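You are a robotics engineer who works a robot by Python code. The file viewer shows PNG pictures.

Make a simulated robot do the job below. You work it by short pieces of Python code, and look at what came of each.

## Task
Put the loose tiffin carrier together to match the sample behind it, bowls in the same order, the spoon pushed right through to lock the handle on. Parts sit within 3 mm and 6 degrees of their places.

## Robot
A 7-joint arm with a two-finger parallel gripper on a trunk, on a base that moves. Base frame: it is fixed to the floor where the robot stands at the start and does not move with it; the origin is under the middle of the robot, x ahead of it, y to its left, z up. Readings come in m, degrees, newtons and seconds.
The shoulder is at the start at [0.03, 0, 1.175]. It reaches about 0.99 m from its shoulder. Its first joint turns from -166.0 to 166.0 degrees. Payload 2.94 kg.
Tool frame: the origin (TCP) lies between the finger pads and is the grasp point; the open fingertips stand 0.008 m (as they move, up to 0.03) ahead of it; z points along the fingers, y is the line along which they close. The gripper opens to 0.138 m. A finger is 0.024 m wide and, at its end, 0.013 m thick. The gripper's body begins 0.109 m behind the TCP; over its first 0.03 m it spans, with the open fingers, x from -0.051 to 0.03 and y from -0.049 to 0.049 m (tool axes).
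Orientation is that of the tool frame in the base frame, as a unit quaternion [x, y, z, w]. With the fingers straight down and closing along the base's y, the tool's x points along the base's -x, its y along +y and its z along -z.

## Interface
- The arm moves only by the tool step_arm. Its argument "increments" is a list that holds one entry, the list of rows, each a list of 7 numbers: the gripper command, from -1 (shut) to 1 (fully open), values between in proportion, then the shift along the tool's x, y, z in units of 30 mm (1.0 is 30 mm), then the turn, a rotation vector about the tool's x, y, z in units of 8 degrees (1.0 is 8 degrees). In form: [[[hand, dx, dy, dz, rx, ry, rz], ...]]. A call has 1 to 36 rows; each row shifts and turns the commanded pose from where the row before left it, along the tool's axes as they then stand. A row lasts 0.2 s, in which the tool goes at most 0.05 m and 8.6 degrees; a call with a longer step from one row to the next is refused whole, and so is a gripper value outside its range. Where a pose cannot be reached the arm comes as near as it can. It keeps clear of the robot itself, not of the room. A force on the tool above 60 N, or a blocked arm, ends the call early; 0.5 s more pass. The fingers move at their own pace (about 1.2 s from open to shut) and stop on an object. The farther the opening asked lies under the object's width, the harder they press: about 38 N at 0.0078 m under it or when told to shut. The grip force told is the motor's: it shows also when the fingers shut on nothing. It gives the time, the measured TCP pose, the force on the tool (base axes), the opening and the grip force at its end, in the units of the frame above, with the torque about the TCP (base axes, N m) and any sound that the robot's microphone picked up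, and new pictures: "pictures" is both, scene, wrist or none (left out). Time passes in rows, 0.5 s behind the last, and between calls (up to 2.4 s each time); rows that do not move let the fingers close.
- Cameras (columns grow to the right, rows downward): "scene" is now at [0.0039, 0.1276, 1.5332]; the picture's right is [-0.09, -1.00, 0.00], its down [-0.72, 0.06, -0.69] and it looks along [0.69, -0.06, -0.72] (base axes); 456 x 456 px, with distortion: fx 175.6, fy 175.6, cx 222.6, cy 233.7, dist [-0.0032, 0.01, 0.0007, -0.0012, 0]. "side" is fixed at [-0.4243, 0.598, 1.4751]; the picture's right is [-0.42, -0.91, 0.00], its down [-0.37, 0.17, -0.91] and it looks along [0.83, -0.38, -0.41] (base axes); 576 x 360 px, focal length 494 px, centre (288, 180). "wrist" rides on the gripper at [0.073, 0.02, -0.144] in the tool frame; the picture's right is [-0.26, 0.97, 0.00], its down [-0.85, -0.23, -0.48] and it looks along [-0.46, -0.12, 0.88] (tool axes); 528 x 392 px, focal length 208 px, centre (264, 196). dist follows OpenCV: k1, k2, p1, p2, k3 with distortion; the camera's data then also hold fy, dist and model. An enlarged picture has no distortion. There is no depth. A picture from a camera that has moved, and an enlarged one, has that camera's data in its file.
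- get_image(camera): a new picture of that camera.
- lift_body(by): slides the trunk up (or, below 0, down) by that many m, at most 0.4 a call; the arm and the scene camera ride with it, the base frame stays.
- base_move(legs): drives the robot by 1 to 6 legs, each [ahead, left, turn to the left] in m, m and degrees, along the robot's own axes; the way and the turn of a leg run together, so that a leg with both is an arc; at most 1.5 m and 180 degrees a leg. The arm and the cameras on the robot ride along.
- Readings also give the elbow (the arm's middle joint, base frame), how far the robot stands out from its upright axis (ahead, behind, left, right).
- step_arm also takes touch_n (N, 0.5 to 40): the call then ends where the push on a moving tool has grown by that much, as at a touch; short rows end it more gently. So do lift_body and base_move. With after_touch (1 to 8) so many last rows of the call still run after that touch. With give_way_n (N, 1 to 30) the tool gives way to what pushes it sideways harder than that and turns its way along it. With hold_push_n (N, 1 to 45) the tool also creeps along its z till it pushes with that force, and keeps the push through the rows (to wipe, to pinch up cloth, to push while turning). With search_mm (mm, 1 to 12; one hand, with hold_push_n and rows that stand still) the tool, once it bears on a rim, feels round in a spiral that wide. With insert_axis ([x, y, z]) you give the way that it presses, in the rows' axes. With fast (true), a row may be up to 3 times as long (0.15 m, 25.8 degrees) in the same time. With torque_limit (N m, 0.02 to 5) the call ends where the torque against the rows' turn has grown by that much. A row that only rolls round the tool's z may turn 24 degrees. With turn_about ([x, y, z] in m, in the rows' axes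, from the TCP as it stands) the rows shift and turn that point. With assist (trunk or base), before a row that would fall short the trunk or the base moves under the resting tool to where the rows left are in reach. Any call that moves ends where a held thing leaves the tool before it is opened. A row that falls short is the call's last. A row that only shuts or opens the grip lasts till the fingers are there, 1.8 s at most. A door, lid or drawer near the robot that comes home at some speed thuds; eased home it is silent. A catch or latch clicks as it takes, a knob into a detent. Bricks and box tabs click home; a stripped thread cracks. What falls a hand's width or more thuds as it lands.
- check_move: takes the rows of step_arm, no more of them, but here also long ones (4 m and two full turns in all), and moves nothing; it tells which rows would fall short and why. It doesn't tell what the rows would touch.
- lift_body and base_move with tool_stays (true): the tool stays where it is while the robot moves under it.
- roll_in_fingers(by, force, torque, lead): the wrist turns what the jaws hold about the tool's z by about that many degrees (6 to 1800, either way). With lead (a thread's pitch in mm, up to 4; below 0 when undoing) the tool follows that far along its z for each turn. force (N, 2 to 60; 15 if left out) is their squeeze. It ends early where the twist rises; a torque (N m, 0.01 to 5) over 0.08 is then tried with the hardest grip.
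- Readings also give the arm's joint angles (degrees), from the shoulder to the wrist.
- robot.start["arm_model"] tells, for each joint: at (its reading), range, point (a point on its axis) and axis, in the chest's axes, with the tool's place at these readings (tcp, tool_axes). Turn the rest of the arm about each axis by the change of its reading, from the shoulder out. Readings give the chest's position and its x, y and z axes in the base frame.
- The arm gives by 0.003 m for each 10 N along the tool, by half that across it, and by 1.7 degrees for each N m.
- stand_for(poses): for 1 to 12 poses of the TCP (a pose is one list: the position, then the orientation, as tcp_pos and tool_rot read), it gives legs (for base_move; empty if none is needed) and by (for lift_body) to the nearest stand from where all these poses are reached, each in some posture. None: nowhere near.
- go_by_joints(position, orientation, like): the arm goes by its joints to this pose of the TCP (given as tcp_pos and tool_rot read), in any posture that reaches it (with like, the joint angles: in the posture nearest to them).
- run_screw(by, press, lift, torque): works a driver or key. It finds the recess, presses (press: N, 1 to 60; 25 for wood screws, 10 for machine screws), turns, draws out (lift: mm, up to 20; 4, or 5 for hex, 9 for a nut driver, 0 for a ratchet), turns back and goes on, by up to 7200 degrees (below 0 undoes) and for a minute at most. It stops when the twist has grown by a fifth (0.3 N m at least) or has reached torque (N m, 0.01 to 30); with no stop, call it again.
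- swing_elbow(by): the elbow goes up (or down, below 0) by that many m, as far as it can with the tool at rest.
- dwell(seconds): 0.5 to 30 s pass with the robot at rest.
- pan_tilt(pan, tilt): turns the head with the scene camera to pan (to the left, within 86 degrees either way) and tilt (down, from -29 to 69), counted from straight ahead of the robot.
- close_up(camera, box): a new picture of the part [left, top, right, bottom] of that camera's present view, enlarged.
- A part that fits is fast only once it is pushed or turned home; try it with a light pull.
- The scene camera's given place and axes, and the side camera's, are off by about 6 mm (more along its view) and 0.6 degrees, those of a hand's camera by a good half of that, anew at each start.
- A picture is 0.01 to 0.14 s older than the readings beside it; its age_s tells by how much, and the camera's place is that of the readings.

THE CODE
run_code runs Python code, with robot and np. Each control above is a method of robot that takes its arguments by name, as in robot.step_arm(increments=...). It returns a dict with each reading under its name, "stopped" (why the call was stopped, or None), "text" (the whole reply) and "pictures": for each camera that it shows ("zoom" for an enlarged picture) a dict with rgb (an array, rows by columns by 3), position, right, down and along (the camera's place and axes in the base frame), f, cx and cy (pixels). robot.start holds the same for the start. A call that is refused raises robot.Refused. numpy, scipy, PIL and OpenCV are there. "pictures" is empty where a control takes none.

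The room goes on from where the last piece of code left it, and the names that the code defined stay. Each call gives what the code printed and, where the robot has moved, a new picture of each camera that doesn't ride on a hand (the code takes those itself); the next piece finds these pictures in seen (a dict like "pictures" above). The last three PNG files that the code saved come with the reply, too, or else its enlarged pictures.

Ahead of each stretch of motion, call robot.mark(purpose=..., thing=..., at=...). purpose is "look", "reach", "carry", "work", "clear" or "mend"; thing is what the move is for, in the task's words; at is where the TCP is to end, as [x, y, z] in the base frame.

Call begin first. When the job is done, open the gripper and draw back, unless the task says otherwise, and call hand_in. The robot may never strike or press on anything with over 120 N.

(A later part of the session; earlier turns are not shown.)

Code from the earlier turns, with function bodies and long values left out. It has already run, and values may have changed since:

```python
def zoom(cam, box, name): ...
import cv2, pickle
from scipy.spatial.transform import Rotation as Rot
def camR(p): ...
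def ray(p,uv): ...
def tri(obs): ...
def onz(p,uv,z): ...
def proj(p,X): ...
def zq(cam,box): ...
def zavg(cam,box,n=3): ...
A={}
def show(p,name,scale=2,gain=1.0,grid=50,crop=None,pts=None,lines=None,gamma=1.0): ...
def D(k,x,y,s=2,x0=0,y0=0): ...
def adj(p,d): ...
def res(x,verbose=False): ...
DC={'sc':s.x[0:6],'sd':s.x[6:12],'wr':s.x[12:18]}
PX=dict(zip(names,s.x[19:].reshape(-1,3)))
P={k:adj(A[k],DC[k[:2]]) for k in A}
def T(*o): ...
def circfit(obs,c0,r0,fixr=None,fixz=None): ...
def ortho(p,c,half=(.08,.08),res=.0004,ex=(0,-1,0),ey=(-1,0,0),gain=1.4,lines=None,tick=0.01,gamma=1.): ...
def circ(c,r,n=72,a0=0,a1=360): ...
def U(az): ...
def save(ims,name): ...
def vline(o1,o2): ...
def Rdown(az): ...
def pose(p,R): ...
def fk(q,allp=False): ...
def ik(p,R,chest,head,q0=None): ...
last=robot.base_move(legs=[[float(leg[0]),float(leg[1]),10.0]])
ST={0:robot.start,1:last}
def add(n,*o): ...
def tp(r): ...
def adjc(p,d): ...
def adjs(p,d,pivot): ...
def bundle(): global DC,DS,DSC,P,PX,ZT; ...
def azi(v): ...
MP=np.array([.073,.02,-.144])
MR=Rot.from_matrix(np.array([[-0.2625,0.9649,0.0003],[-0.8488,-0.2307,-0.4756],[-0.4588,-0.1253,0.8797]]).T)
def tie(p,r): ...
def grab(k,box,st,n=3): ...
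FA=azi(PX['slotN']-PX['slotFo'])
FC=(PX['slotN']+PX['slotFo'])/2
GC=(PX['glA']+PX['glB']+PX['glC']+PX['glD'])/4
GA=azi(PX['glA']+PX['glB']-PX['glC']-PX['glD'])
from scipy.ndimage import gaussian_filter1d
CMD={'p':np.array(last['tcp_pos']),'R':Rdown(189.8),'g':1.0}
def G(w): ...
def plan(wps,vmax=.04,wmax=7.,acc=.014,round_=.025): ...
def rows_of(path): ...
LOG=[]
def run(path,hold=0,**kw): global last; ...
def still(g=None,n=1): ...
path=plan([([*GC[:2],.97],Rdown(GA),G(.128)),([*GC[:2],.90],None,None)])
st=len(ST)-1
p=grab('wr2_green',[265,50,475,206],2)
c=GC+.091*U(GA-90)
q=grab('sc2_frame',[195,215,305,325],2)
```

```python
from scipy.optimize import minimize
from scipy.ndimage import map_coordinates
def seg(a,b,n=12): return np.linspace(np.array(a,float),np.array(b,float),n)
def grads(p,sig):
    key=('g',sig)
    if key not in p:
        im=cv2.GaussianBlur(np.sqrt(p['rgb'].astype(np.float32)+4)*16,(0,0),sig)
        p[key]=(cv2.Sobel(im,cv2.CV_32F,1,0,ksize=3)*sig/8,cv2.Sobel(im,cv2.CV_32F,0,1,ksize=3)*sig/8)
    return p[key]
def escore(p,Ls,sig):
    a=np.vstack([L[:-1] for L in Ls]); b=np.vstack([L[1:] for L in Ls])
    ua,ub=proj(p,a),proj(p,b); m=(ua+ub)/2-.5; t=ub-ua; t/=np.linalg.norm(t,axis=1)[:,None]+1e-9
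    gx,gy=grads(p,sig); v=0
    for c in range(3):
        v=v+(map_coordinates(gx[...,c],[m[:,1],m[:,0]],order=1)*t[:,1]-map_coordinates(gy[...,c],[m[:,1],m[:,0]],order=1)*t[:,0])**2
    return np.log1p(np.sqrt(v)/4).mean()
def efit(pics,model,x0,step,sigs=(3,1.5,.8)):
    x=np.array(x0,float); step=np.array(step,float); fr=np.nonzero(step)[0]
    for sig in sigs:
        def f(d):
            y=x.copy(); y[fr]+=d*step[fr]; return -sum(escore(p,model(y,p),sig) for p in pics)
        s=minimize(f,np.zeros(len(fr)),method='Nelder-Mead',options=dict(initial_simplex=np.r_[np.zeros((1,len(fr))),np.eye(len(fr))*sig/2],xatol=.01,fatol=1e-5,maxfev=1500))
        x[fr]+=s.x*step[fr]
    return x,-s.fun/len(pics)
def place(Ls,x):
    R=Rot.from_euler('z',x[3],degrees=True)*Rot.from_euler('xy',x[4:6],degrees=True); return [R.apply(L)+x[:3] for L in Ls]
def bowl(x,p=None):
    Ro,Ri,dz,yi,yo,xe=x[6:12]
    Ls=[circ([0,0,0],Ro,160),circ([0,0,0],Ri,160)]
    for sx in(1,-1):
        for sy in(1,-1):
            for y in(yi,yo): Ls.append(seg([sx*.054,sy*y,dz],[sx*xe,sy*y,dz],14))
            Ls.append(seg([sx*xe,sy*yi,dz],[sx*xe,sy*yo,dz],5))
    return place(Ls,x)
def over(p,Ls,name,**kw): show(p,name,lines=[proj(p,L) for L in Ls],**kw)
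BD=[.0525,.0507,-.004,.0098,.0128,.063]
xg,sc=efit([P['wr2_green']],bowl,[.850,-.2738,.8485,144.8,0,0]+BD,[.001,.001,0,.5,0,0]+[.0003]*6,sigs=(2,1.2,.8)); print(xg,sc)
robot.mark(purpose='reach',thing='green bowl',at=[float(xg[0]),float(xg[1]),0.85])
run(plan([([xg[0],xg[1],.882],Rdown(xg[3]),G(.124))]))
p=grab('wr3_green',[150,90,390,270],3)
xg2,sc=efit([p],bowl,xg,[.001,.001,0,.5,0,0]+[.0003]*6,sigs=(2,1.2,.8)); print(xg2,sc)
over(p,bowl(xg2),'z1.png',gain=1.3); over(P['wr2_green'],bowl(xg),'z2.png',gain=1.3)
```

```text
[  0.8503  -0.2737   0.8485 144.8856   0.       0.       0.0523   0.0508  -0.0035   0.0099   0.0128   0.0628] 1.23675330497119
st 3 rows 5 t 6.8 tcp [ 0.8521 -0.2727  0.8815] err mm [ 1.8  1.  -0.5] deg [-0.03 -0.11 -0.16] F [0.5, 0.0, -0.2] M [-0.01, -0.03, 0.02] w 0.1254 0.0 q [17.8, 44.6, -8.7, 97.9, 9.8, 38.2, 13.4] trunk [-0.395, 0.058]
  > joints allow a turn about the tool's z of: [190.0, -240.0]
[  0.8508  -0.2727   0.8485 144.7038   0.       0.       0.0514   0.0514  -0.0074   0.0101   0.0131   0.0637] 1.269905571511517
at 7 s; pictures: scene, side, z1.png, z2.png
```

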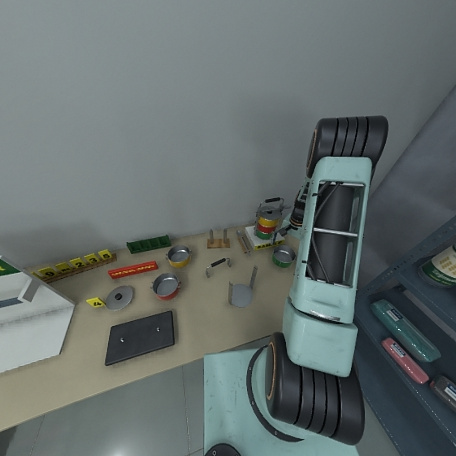

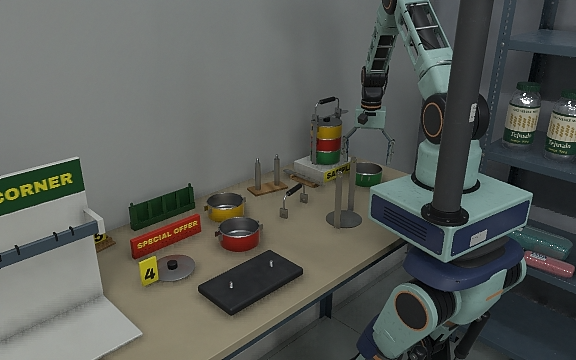

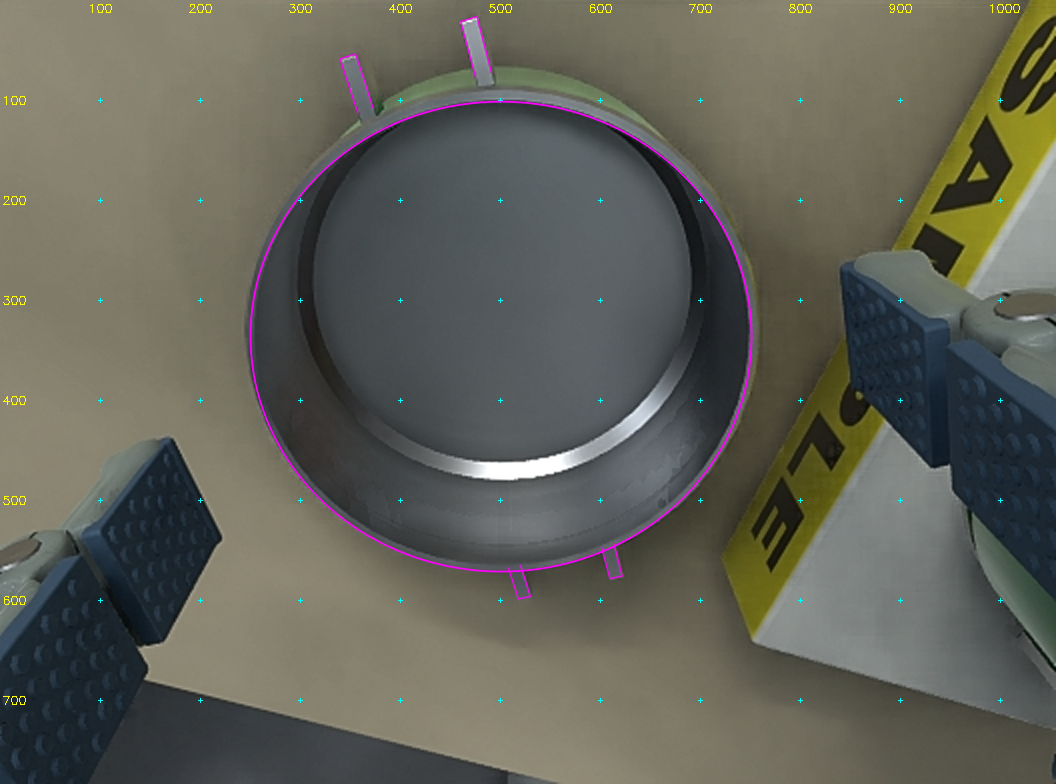

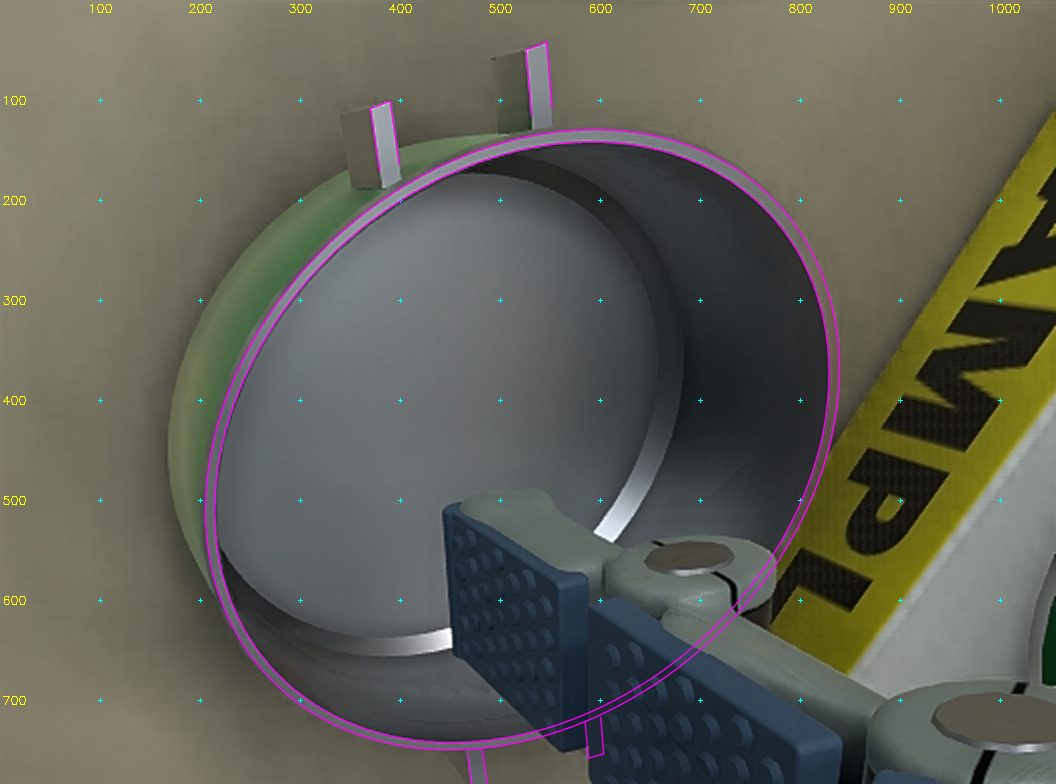

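```python
r=robot.get_image(camera='wrist'); print(r.keys(), r['text'])
for k in ('wr_frame','wr1_frame','wr2_green','wr3_green'): print(k,(A[k]['raw']['position']-A[k]['position'])*1000)
BD=[.0524,.0508,-.004,.0099,.0129,.063]
for k,x in (('wr1_green',[*GC[:2],.848,GA]),('wr_green',[*GC[:2],.848,GA]),('wr2_green',xg[:4]),('wr3_green',[.8508,-.2727,.850,144.7]),('sc2_frame',xg[:4])):
    x,sc=efit([P[k]],bowl,list(x)+[0,0]+BD,[.0005,.0005,.001,.5,0,0]+[0,0,.0005,0,0,0],sigs=(1.2,.8)); print(k,x,sc)
    if k=='wr3_green': over(P[k],bowl(x),'z1.png',gain=1.3); xg3=x
def totool(p):
    t,R=p['tool']; q={k:v for k,v in p.items()}; q['position']=R.inv().apply(p['position']-t)
    for k in('right','down','along'): q[k]=R.inv().apply(p[k])
    return q
def onx(p,uv,x,i=0):
    o,d=ray(p,uv); return o+d*(x-o[i])/d[i]
q=totool(P['wr3_green']); print(q['position'],onx(q,(841/2,264/2),.012),onx(q,(173/2,438/2),.012),onx(q,(222/2,539/2),-.012))
p0,R0=tp(ST[0])
for a,b in (((710,305),(655,552)),((646,289),(551,514)),((731,257),(722,497))):
    X,e=T(D('sd_grip',*a),D('sc_grip',*b)); print('cam corner',R0.inv().apply(X-p0),e)
```

```text
dict_keys(['stopped', 'text', 'taken', 'pictures']) taken
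wr_frame [-0.2246 -0.8561  0.2321]
wr1_frame [ 1.9767 -1.9781 -1.6328]
wr2_green [-0.2752 -0.6799 -0.4281]
wr3_green [ 1.057  -3.3826 -0.2748]
wr1_green [  0.7935  -0.345    0.8502 141.6313   0.       0.       0.0524   0.0508  -0.0044   0.0099   0.0129   0.063 ] 0.9498178626446085
wr_green [  0.7924  -0.3447   0.8488 141.3603   0.       0.       0.0524   0.0508  -0.0037   0.0099   0.0129   0.063 ] 1.3827788358814534
wr2_green [  0.8504  -0.2736   0.8483 144.8709   0.       0.       0.0524   0.0508  -0.0037   0.0099   0.0129   0.063 ] 1.2297848040356427
wr3_green [  0.8504  -0.2719   0.848  144.7676   0.       0.       0.0524   0.0508  -0.0043   0.0099   0.0129   0.063 ] 1.2941952071158858
sc2_frame [  0.8414  -0.2717   0.8538 143.2547   0.       0.       0.0524   0.0508  -0.0018   0.0099   0.0129   0.063 ] 1.3197418201232918
[ 0.0695  0.0187 -0.1414] [0.012  0.0633 0.0126] [ 0.012  -0.0623  0.0121] [-0.012  -0.063   0.0129]
cam corner [ 0.0854  0.0155 -0.1414] [0.2, 0.2]
cam corner [ 0.0771  0.0374 -0.1472] [0.9, 0.9]
cam corner [ 0.0895  0.0122 -0.1591] [0.5, 0.5]
at 7 s; pictures: z1.png
```

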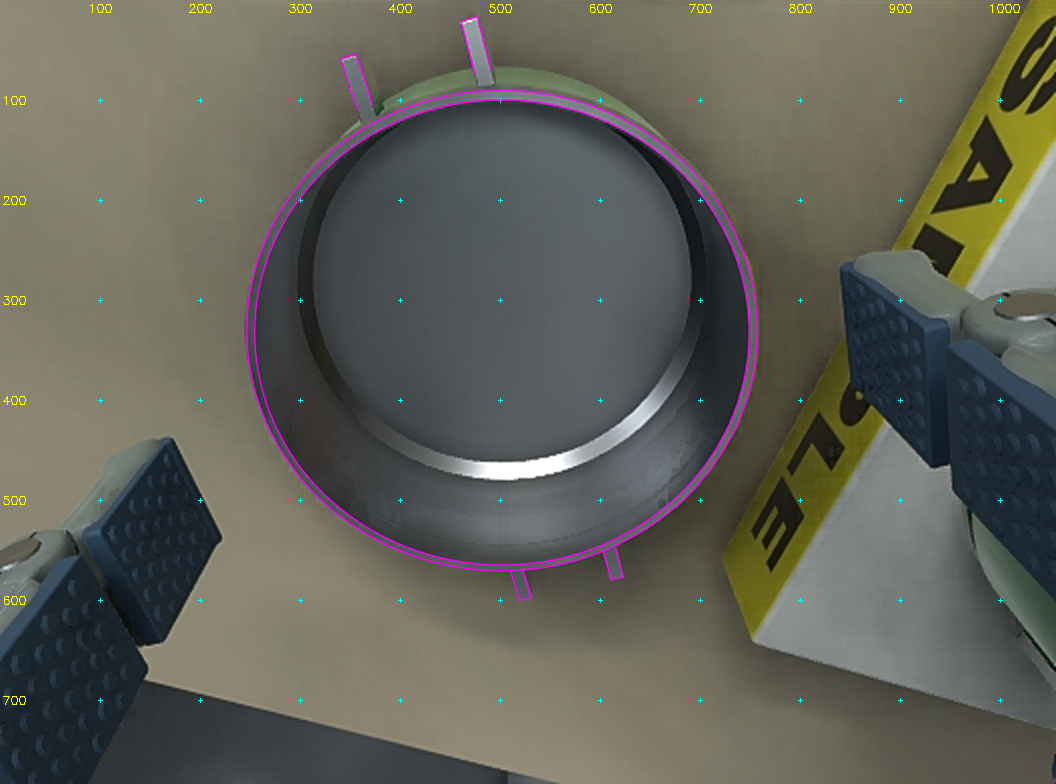

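```python
def tie(p,r=None):
    if 'raw' not in p: p['raw']={k:np.array(p[k]) for k in('position','right','down','along')}
    t,R=CMD['p'].copy(),CMD['R']; C=(R*MR).as_matrix().T
    p['position']=t+R.apply(MP); p['right'],p['down'],p['along']=C; p['tool']=(t,R); return p
tg=CMD['p']+np.array([-.0017,.0008,0])+.0005*U(145); tg[2]=.849
run(plan([(tg,None,None)],acc=.008)+still(G(.098),2))
st=len(ST)-1
p=grab('wr4_green',[125,85,405,293],st)
x,sc=efit([p],bowl,[*tg[:2],.848,144.8,0,0]+BD,[.001,.001,.001,.5,0,0]+[0]*6); print(x,sc,CMD['R'].inv().apply(x[:3]-CMD['p']))
over(p,bowl(x),'z1.png',gain=1.3)
```

```text
st 4 rows 6 t 8.3 tcp [ 0.8499 -0.2726  0.8841] err mm [-0.4  1.1  2.1] deg [ 0.07 -0.14 -0.16] F [-0.9, -1.0, -0.2] M [0.0, 0.01, 0.0] w 0.0984 0.1 q [17.7, 44.2, -8.7, 98.2, 9.9, 38.2, 13.4] trunk [-0.395, 0.058]
  > joints allow a turn about the tool's z of: [190.0, -240.0]
[  0.8495  -0.2739   0.8464 144.8988   0.       0.       0.0524   0.0508  -0.004    0.0099   0.0129   0.063 ] 1.231184333174752 [ 0.0006 -0.0006  0.0356]
at 8 s; pictures: scene, side, z1.png
```

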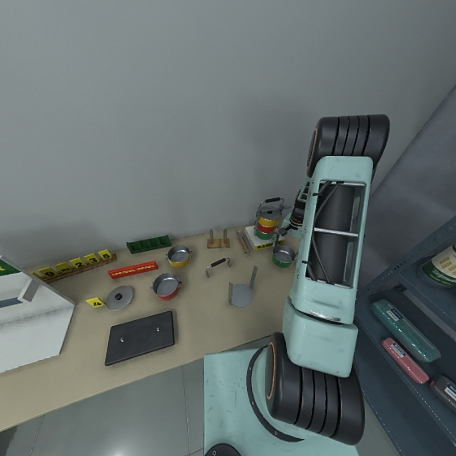

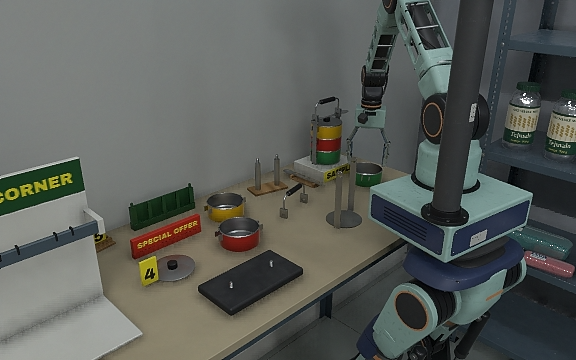

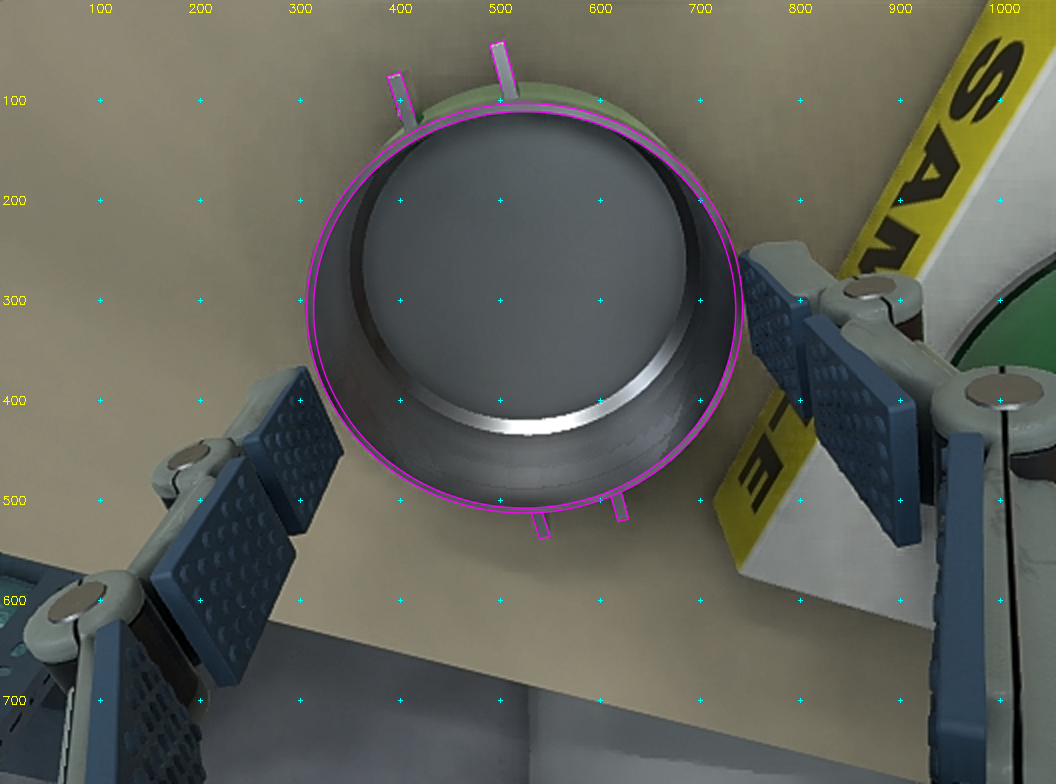

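```python
def then(path,g,n=1): return list(path)+[(path[-1][0],path[-1][1],g)]*n
q=totool(P['wr4_green']); print(onx(q,(740/2,254/2),.012),onx(q,(305/2,367/2),.012))
tg=CMD['p']+CMD['R'].apply([.001,-.0005,0]); tg[2]=.848
robot.mark(purpose='mend',thing='green bowl',at=[float(v) for v in tg])
CMD['g']=G(.124)
path=then(still()+plan([(tg,None,None)],acc=.008),G(.098),1)
print(np.array(rows_of(path)).round(2))
run(path)
st=len(ST)-1
p=grab('wr5_green',[125,85,405,293],st)
x,sc=efit([p],bowl,[*tg[:2],.8465,144.8,0,0]+BD,[.001,.001,.001,.5,0,0]+[0]*6); print(x,sc,CMD['R'].inv().apply(x[:3]-CMD['p']))
over(p,bowl(x),'z1.png',gain=1.3)
```

```text
[0.012  0.0497 0.0205] [ 0.012  -0.0492  0.0209]
[[ 0.8   0.    0.    0.    0.    0.    0.  ]
 [ 0.8   0.   -0.    0.17  0.    0.    0.  ]
 [ 0.8   0.01 -0.01  0.4   0.    0.    0.  ]
 [ 0.8   0.01 -0.01  0.4   0.    0.    0.  ]
 [ 0.8   0.   -0.    0.17  0.    0.    0.  ]
 [ 0.42  0.    0.    0.    0.    0.    0.  ]]
st 5 rows 6 t 11.2 tcp [ 0.8512 -0.2728  0.8477] err mm [ 2.   0.7 -0.3] deg [ 0.11 -0.03 -0.16] F [-0.8, -0.3, 0.7] M [-0.02, -0.02, -0.01] w 0.1066 37.1 q [18.3, 48.4, -7.9, 97.5, 10.5, 34.8, 12.8] trunk [-0.395, 0.058]
  > joints allow a turn about the tool's z of: [200.0, -240.0]
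[  0.8488  -0.2729   0.8472 144.8568   0.       0.       0.0524   0.0508  -0.004    0.0099   0.0129   0.063 ] 1.1993960720306307 [0.0007 0.0002 0.0008]
at 11 s; pictures: scene, side, z1.png
```

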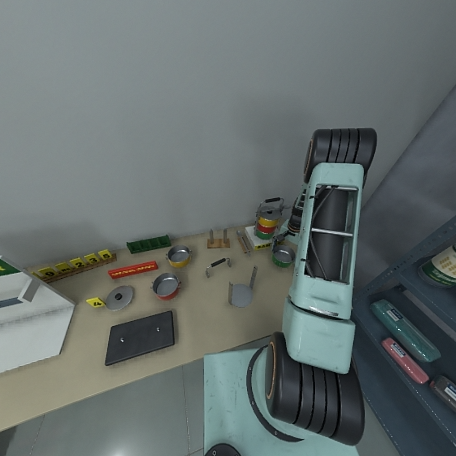

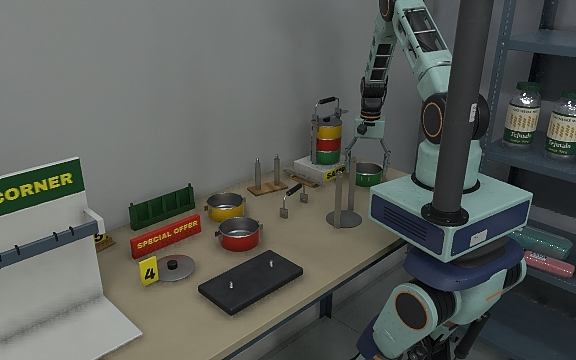

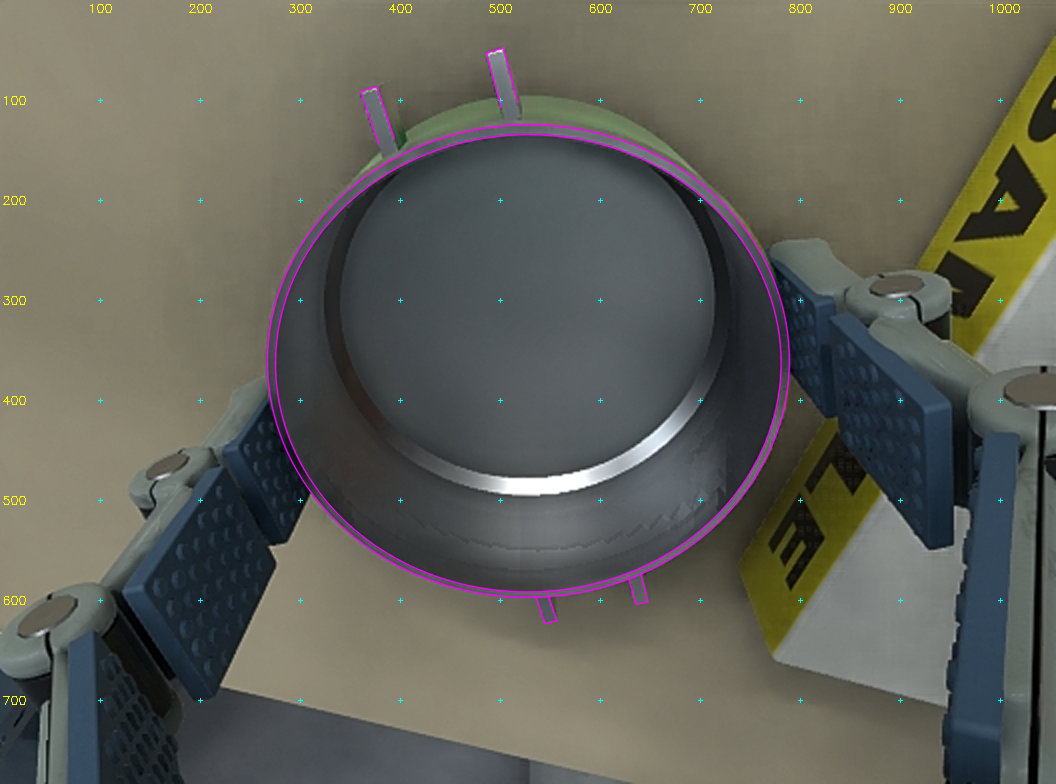

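```python
robot.mark(purpose='carry',thing='green bowl',at=[float(FC[0]),float(FC[1]),0.851])
c=CMD['p']; f=FC-.0007*U(FA)-np.array([.001,.0005,0])
run(plan([([c[0]-.005,c[1]+.002,.92],None,None),([.76,-.19,1.045],Rdown(135),None),([f[0],f[1],1.045],Rdown(FA),None),([f[0],f[1],1.027],None,None)],round_=.018,acc=.011))
st=len(ST)-1
def frame(x,p,top=True):
    # origin: centre at slot height. x: along the uprights' line
    xo,xi,w,wt,zt,zc,sw,sh=x[6:14]; Ls=[]
    cx=Rot.from_euler('z',-x[3],degrees=True).apply(p['position']-x[:3])
    for s in(1,-1):
        xf=s*xo if cx[0]*s>xo else s*xi
        xb=s*xi if cx[0]*s>xo else s*xo
        sy=np.sign(cx[1])
        for xx in(xf,xb): Ls.append(seg([xx,-wt,zt],[xx,wt,zt],10))
        for y in(-1,1):
            Ls+=[seg([xf,y*wt,zt],[xf,y*w,zc],8),seg([xf,y*w,zc],[xf,y*w,-.015],20),seg([xf,y*wt,zt],[xb,y*wt,zt],4),seg([xf,y*sw,-sh],[xf,y*sw,sh],5),seg([xf,-sw,y*sh],[xf,sw,y*sh],12)]
        Ls+=[seg([xb,sy*wt,zt],[xb,sy*w,zc],8),seg([xb,sy*w,zc],[xb,sy*w,-.015],20)]
    return place(Ls,x)
FD=[.060,.057,.0087,.0045,.0135,.007,.006,.0022]
xf,sc=efit([P[k] for k in('wr1_frame','sc1_frame','sd_frame','sc_frame','wr_frame','sd_spoon')],frame,[*FC,FA,0,0]+FD,[.0003]*3+[.2,0,0]+[.0003]*8,sigs=(1.2,.8)); print(xf,sc)
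p=grab('wr6',[150,75,390,275],st)
x,sc=efit([p],bowl,[*CMD['p'],FA,0,0]+BD,[.001,.001,.001,.5,0,0]+[0]*6); print(x,sc,CMD['R'].inv().apply(x[:3]-CMD['p']))
over(p,bowl(x)+frame(xf,p),'z1.png',gain=1.3)
q=grab('sd6',[310,115,390,185],st); over(q,bowl(x)+frame(xf,q),'z2.png',gain=1.5)
q=grab('sc6',[215,245,275,305],st); over(q,bowl(x)+frame(xf,q),'z3.png',gain=1.5)
```

```text
st 6 rows 14 t 14.5 tcp [ 0.6463 -0.0708  1.0287] err mm [0.7 0.5 1.7] deg [-0.05 -0.1   0.2 ] F [0.8, 0.0, -1.4] M [-0.02, -0.03, -0.03] w 0.1066 37.2 q [-10.8, 1.3, -6.6, 136.1, 0.3, 42.5, 63.5] trunk [-0.395, 0.058]
  > joints allow a turn about the tool's z of: [100.0, -230.0]
[  0.6463  -0.0703   0.9582 130.0404   0.       0.       0.059    0.057    0.0093   0.005    0.0143   0.0083   0.0051   0.0023] 1.0852993058940072
[  0.6453  -0.0706   1.0262 130.0242   0.       0.       0.0524   0.0508  -0.004    0.0099   0.0129   0.063 ] 1.559891052732945 [0.0007 0.0002 0.0008]
at 14 s; pictures: scene, side, z1.png, z2.png, z3.png
```

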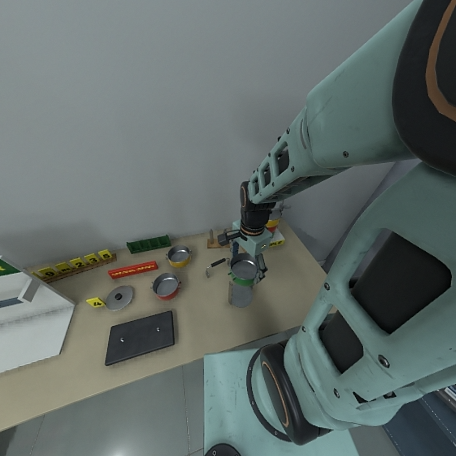

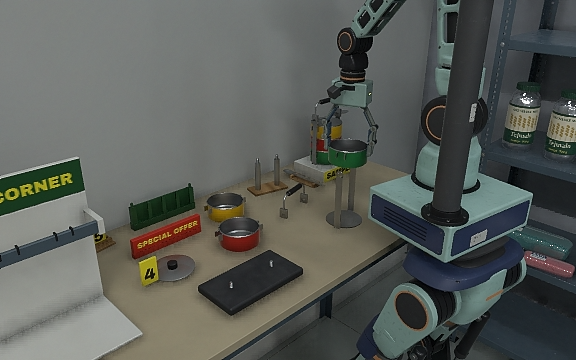

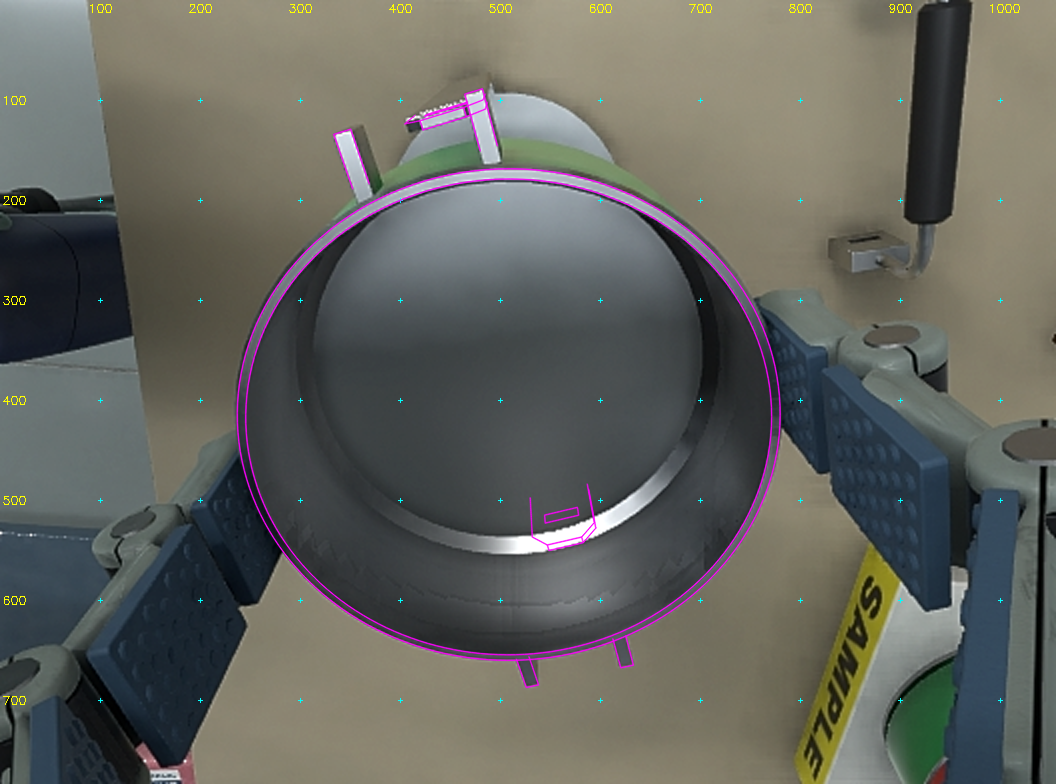

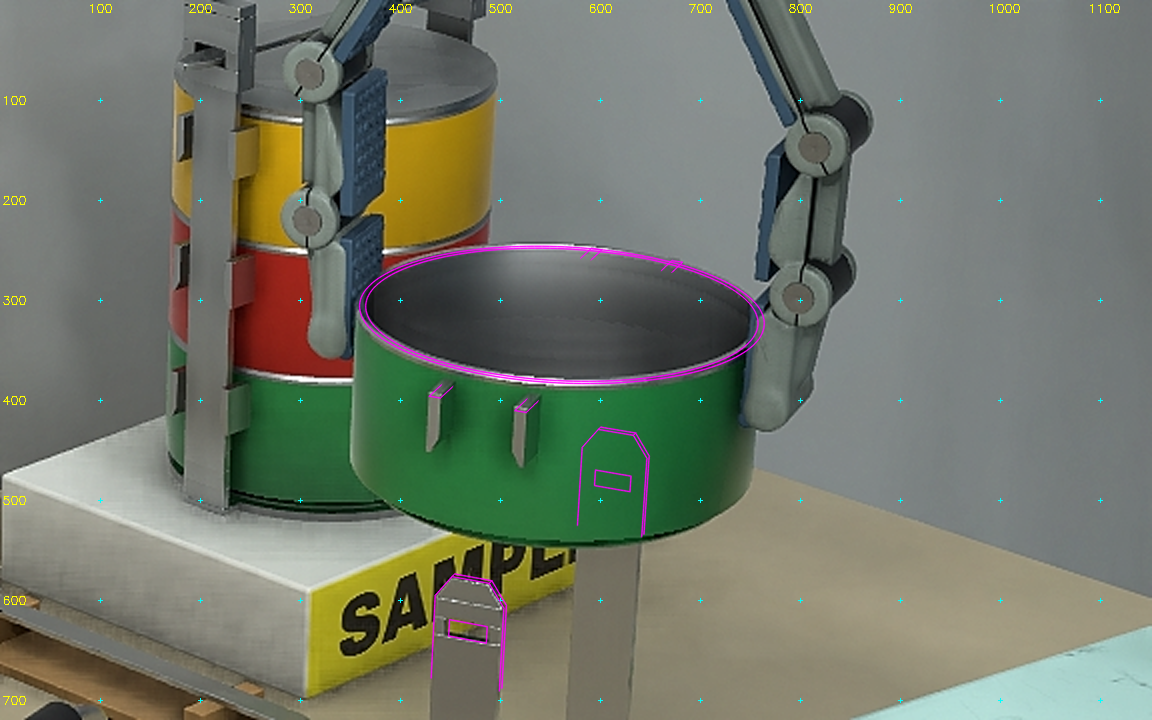

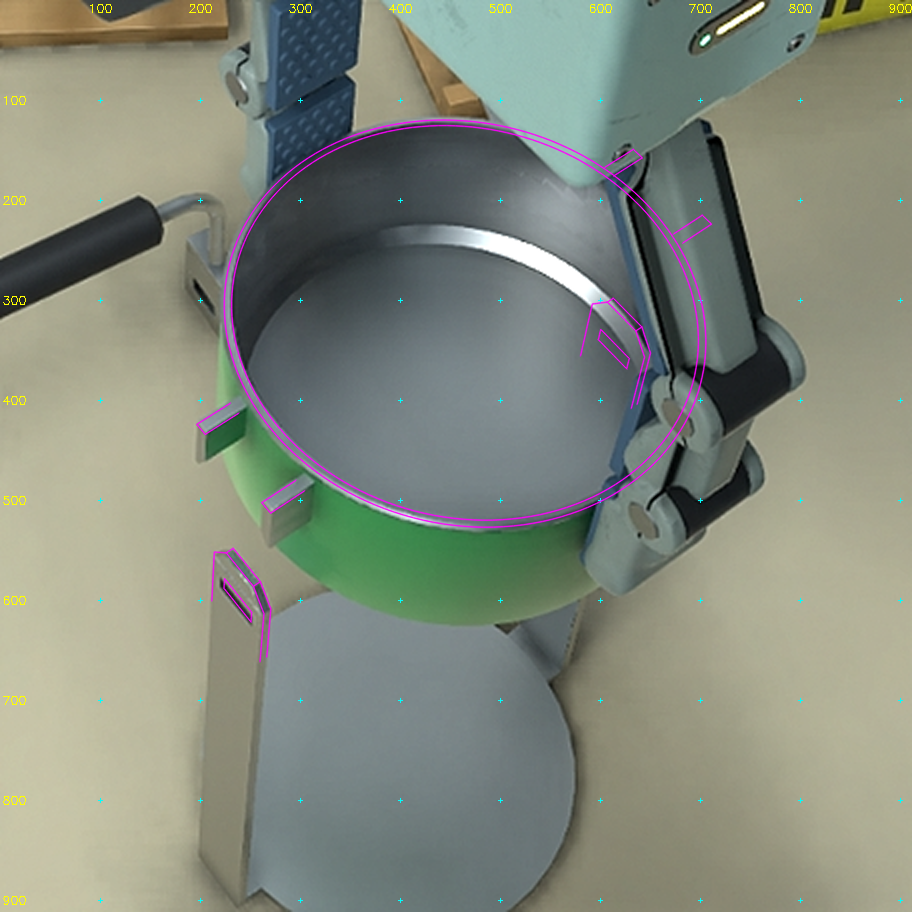

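```python
FD=[.060,.057,.0088,.0048,.0142,.008,.0058,.0022]
xb,sc=efit([P['sd6'],P['sc6']],bowl,x,[.0005,.0005,.0005,.3,0,0]+[0]*6,sigs=(1.5,.8)); print('bowl ext',xb[:4],sc)
xf6,sc=efit([P['sd6'],P['sc6'],P['sc1_frame'],P['sd_frame']],frame,list(xf[:6])+FD,[.0003]*3+[.2,0,0]+[0]*8,sigs=(1.2,.8)); print('frame ext',xf6[:4],sc)
p=grab('wr6b',[215,70,303,135],6)
print('bowl wr',x[:4])
save([ortho(p,[*x[:2],.9725]+.0585*U(FA),half=(.02,.02),res=.0001,ex=U(FA-90),ey=U(FA+180),tick=.005,gain=1.1),ortho(P['sc6'],[*xb[:2],.9725]+.0585*U(FA),half=(.02,.02),res=.0001,ex=U(FA-90),ey=U(FA+180),tick=.005)],'z1.png')
show(grab('sc6b',[215,205,295,285],6),'z2.png',gain=1.4)
```

```text
bowl ext [  0.6437  -0.0693   1.0279 130.2165] 1.18039243331947
frame ext [  0.6464  -0.0706   0.9586 130.1594] 0.9980410074436044
bowl wr [  0.6453  -0.0706   1.0262 130.0242]
at 14 s; pictures: z1.png, z2.png
```

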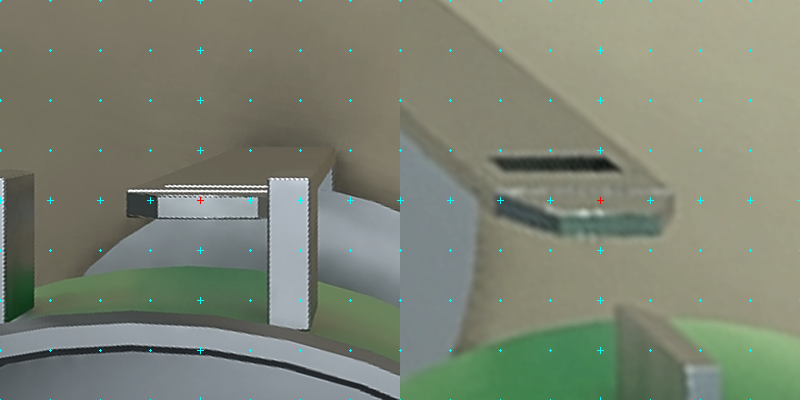

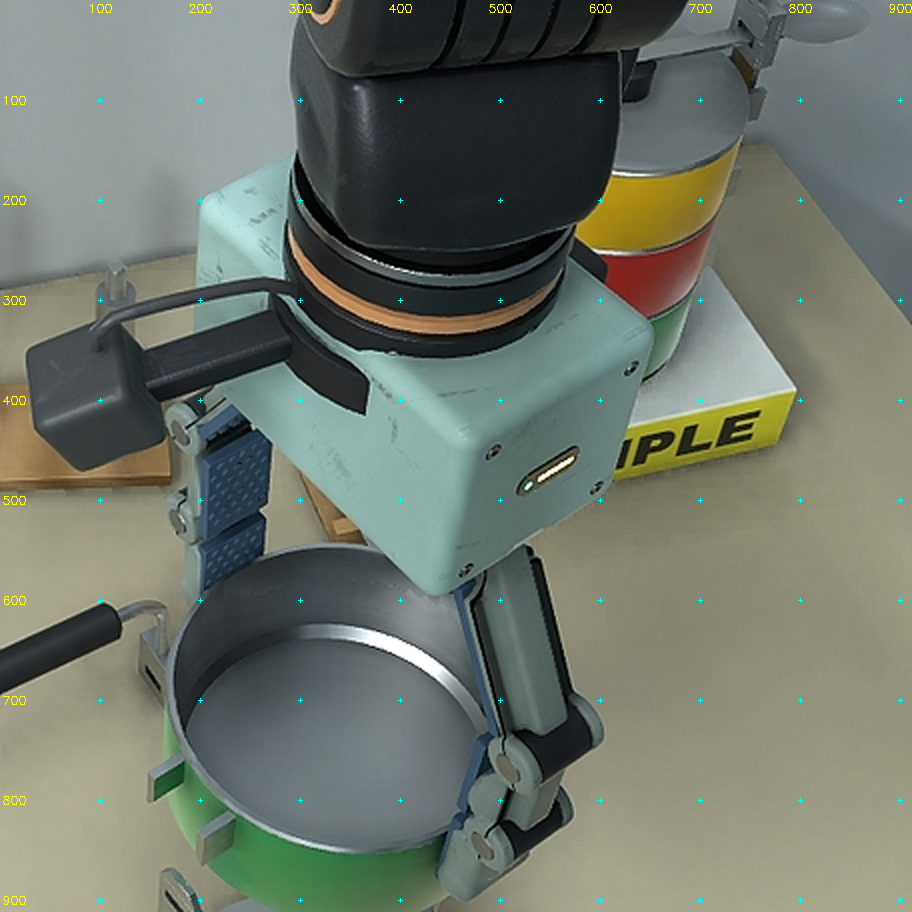

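```python
c=CMD['p']+CMD['R'].apply([-.0012,.0009,0])
def zpath(xy,zs,R=None,g=None): return [(np.array([xy[0],xy[1],z]),CMD['R'] if R is None else R,CMD['g'] if g is None else g) for z in zs]
run(zpath(c,[1.023,1.015,1.005,.995,.985,.972,.954,.93,.905,.885,.872,.866]))
p=grab('wr7',[150,60,390,275],7); show(p,'z1.png',gain=1.2)
q=grab('sc7',[205,245,285,325],7); over(q,frame(xf6,q),'z2.png',gain=1.5)
q=grab('sd7',[300,140,390,235],7); over(q,frame(xf6,q),'z3.png',gain=1.5)
```

```text
st 7 rows 12 t 17.2 tcp [ 0.6481 -0.0724  0.8655] err mm [ 1.1 -0.8 -0.5] deg [ 0.06 -0.15  0.2 ] F [-0.1, -0.2, -0.5] M [-0.01, -0.02, -0.02] w 0.1066 37.2 q [-6.4, 28.8, -2.8, 139.9, 7.0, 11.2, 56.6] trunk [-0.395, 0.058]
  > joints allow a turn about the tool's z of: [180.0, -300.0]
at 17 s; pictures: scene, side, z1.png, z2.png, z3.png
```

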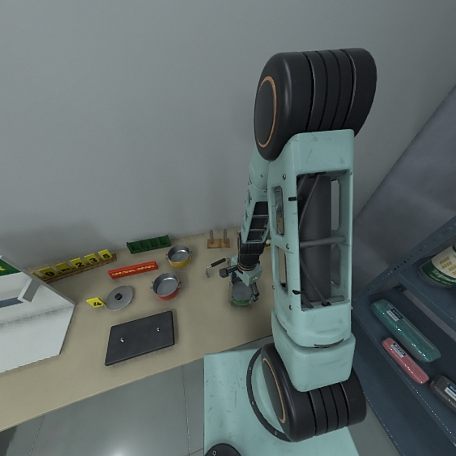

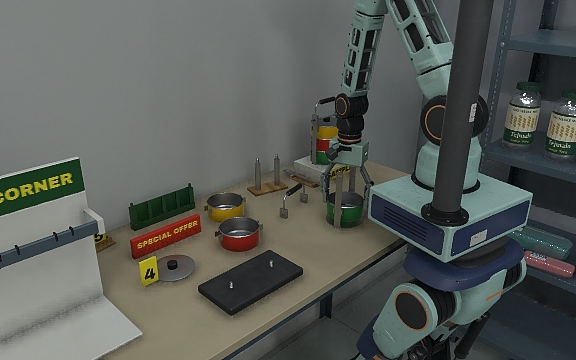

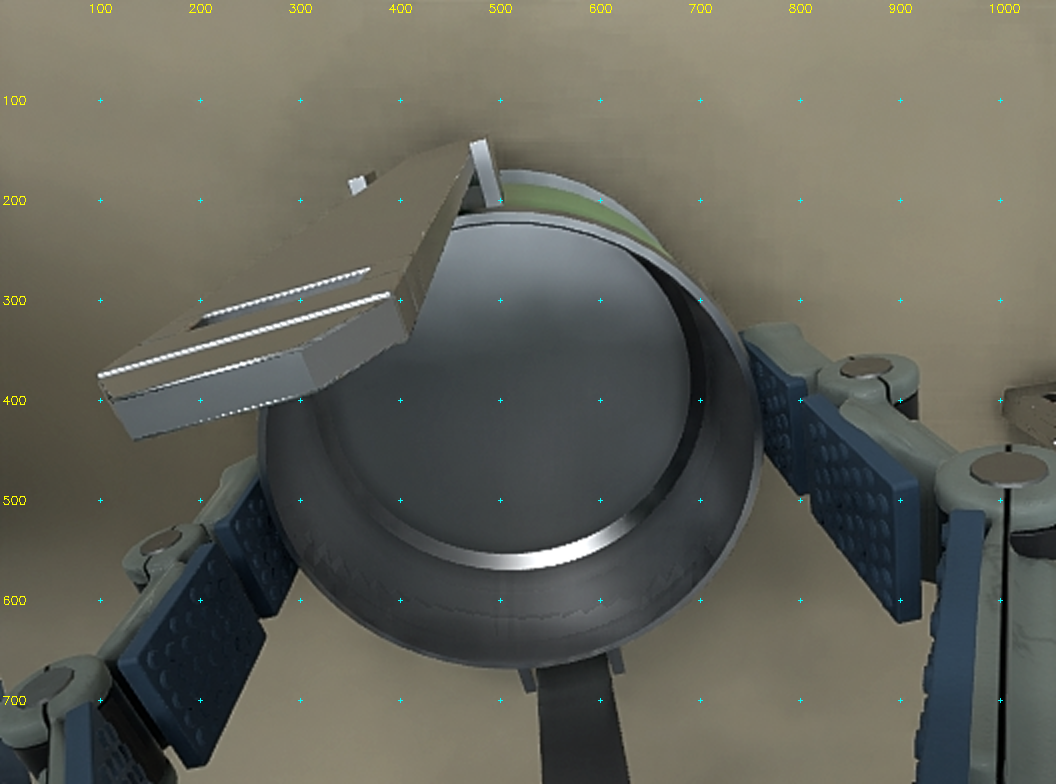

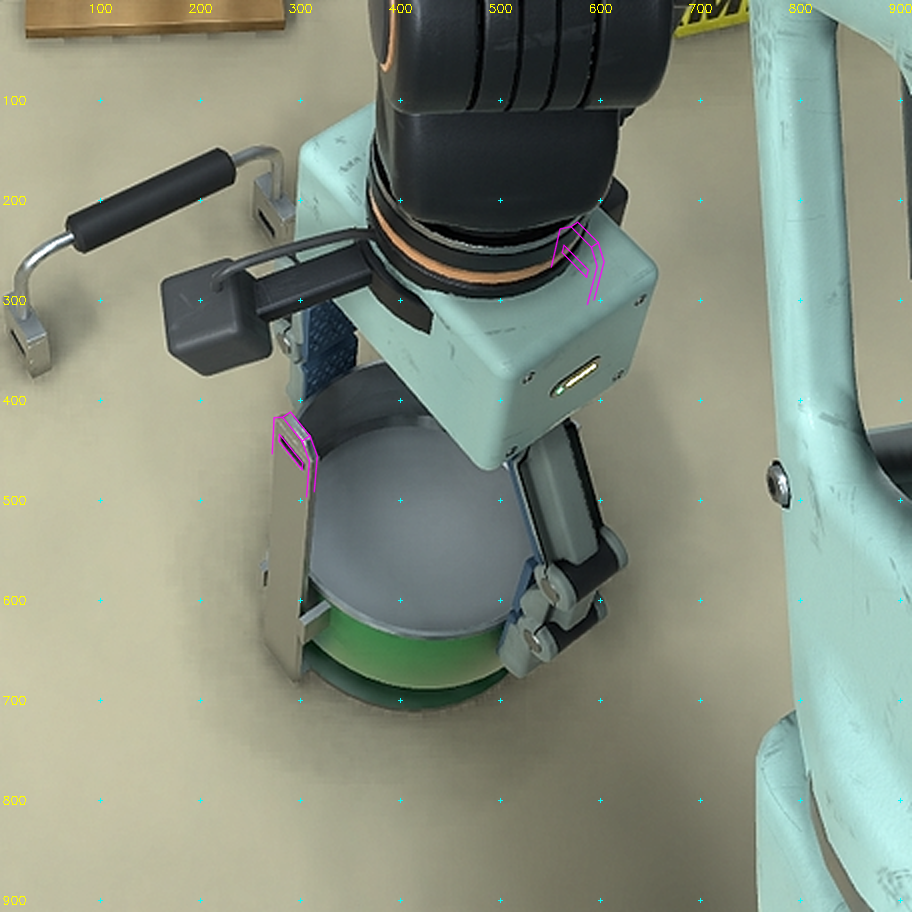

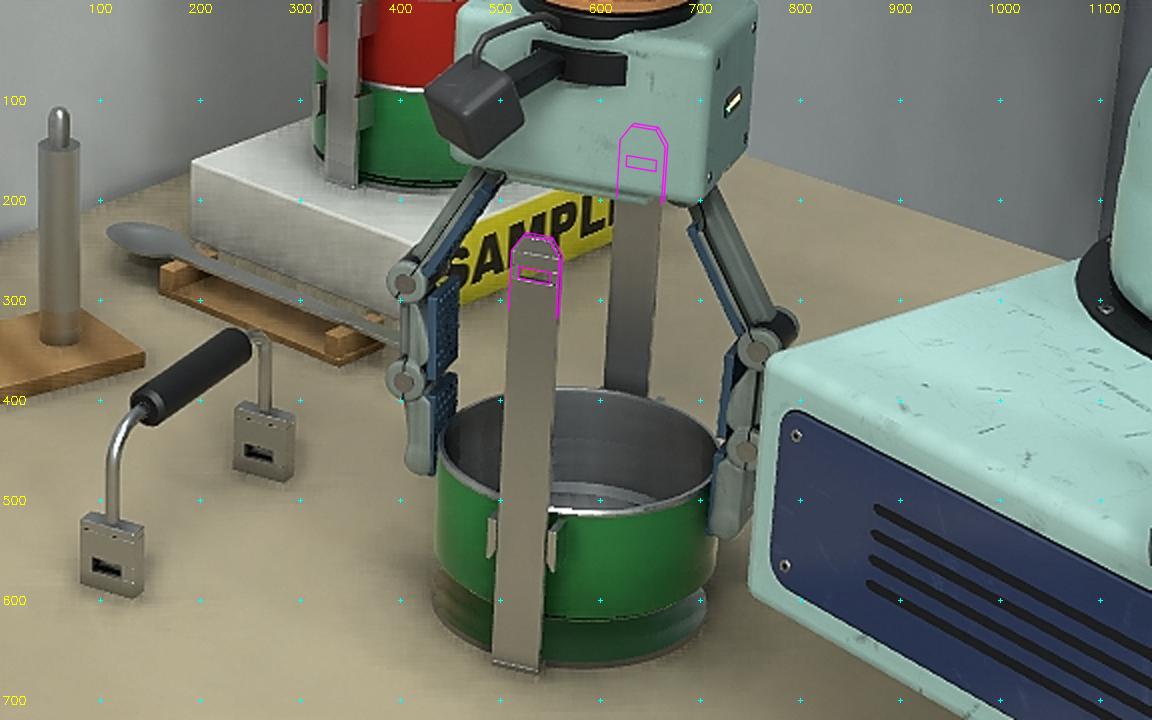

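```python
q=totool(P['wr7'])
for z in(-.105,-.1065,-.108):
    X=np.array([onz(q,(u/2,v/2),z) for u,v in((110,398),(303,348),(313,390),(134,440))]); print(z,X[:,:2].ravel()*1000,X.mean(0))
p=grab('wr7b',[215,75,303,140],7); p2=grab('wr7c',[235,215,323,280],7)
save([ortho(totool(p),[.0592,.0002,.0048],half=(.02,.02),res=.00008,ex=(0,1,0),ey=(-1,0,0),tick=.005,gain=1.3),ortho(totool(p2),[-.0578,.0002,.0048],half=(.02,.02),res=.00008,ex=(0,1,0),ey=(-1,0,0),tick=.005,gain=1.6)],'z1.png')
```

```text
-0.105 [61.6366 -4.562  61.4532  5.962  59.2816  5.6014 59.1998 -4.5258] [ 0.0604  0.0006 -0.105 ]
-0.1065 [61.9622 -3.6049 61.7864  6.4857 59.7042  6.1399 59.6258 -3.5701] [ 0.0608  0.0014 -0.1065]
-0.108 [62.2878 -2.6478 62.1196  7.0094 60.1268  6.6784 60.0517 -2.6145] [ 0.0611  0.0021 -0.108 ]
at 17 s; pictures: z1.png
```

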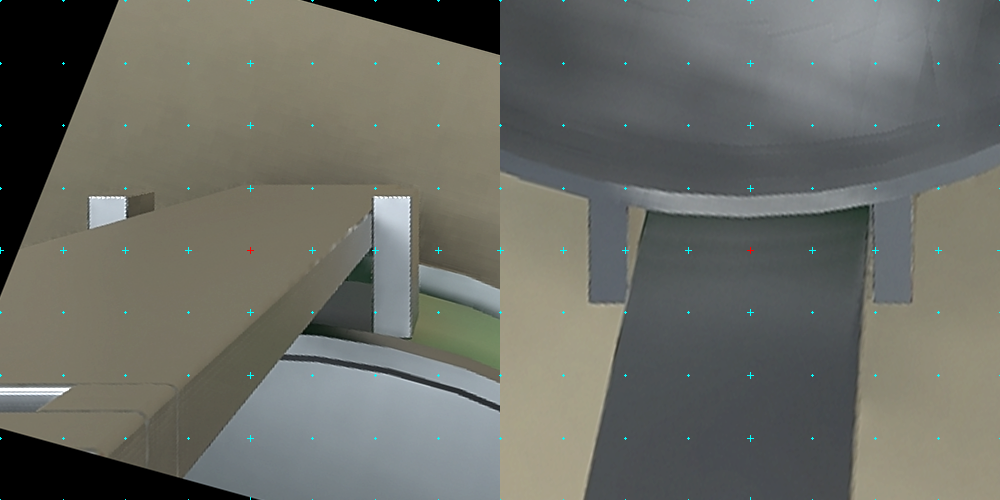

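```python
c=CMD['p']+CMD['R'].apply([.0015,0,0]); SEAT=c.copy()
run(zpath(c,[.861,.857,.854,.852,.850,.848,.846]),touch_n=4)
st=len(ST)-1
p=grab('wr8',[150,60,390,275],st); show(p,'z1.png',gain=1.2)
q=grab('sd8',[305,185,385,235],st); show(q,'z2.png',gain=1.5)
```

```text
STOPPED stopped in row 6: the force on the tool changed by as much as was asked; the commanded pose now lies on the row's line, as far along as the tool got
st 8 rows 7 t 18.9 tcp [ 0.6475 -0.07    0.8524] err mm [1.4 0.5 6.4] deg [-0.05 -0.1   0.2 ] F [-0.1, 0.9, 0.0] M [-0.03, 0.08, -0.02] w 0.1066 36.6 q [-6.3, 31.5, -2.2, 139.6, 7.5, 8.9, 56.5] trunk [-0.395, 0.058]
  > joints allow a turn about the tool's z of: [180.0, -310.0]
  > stopped in row 6: the force on the tool changed by as much as was asked; the commanded pose now lies on the row's line, as far along as the tool got
at 19 s; pictures: scene, side, z1.png, z2.png
```

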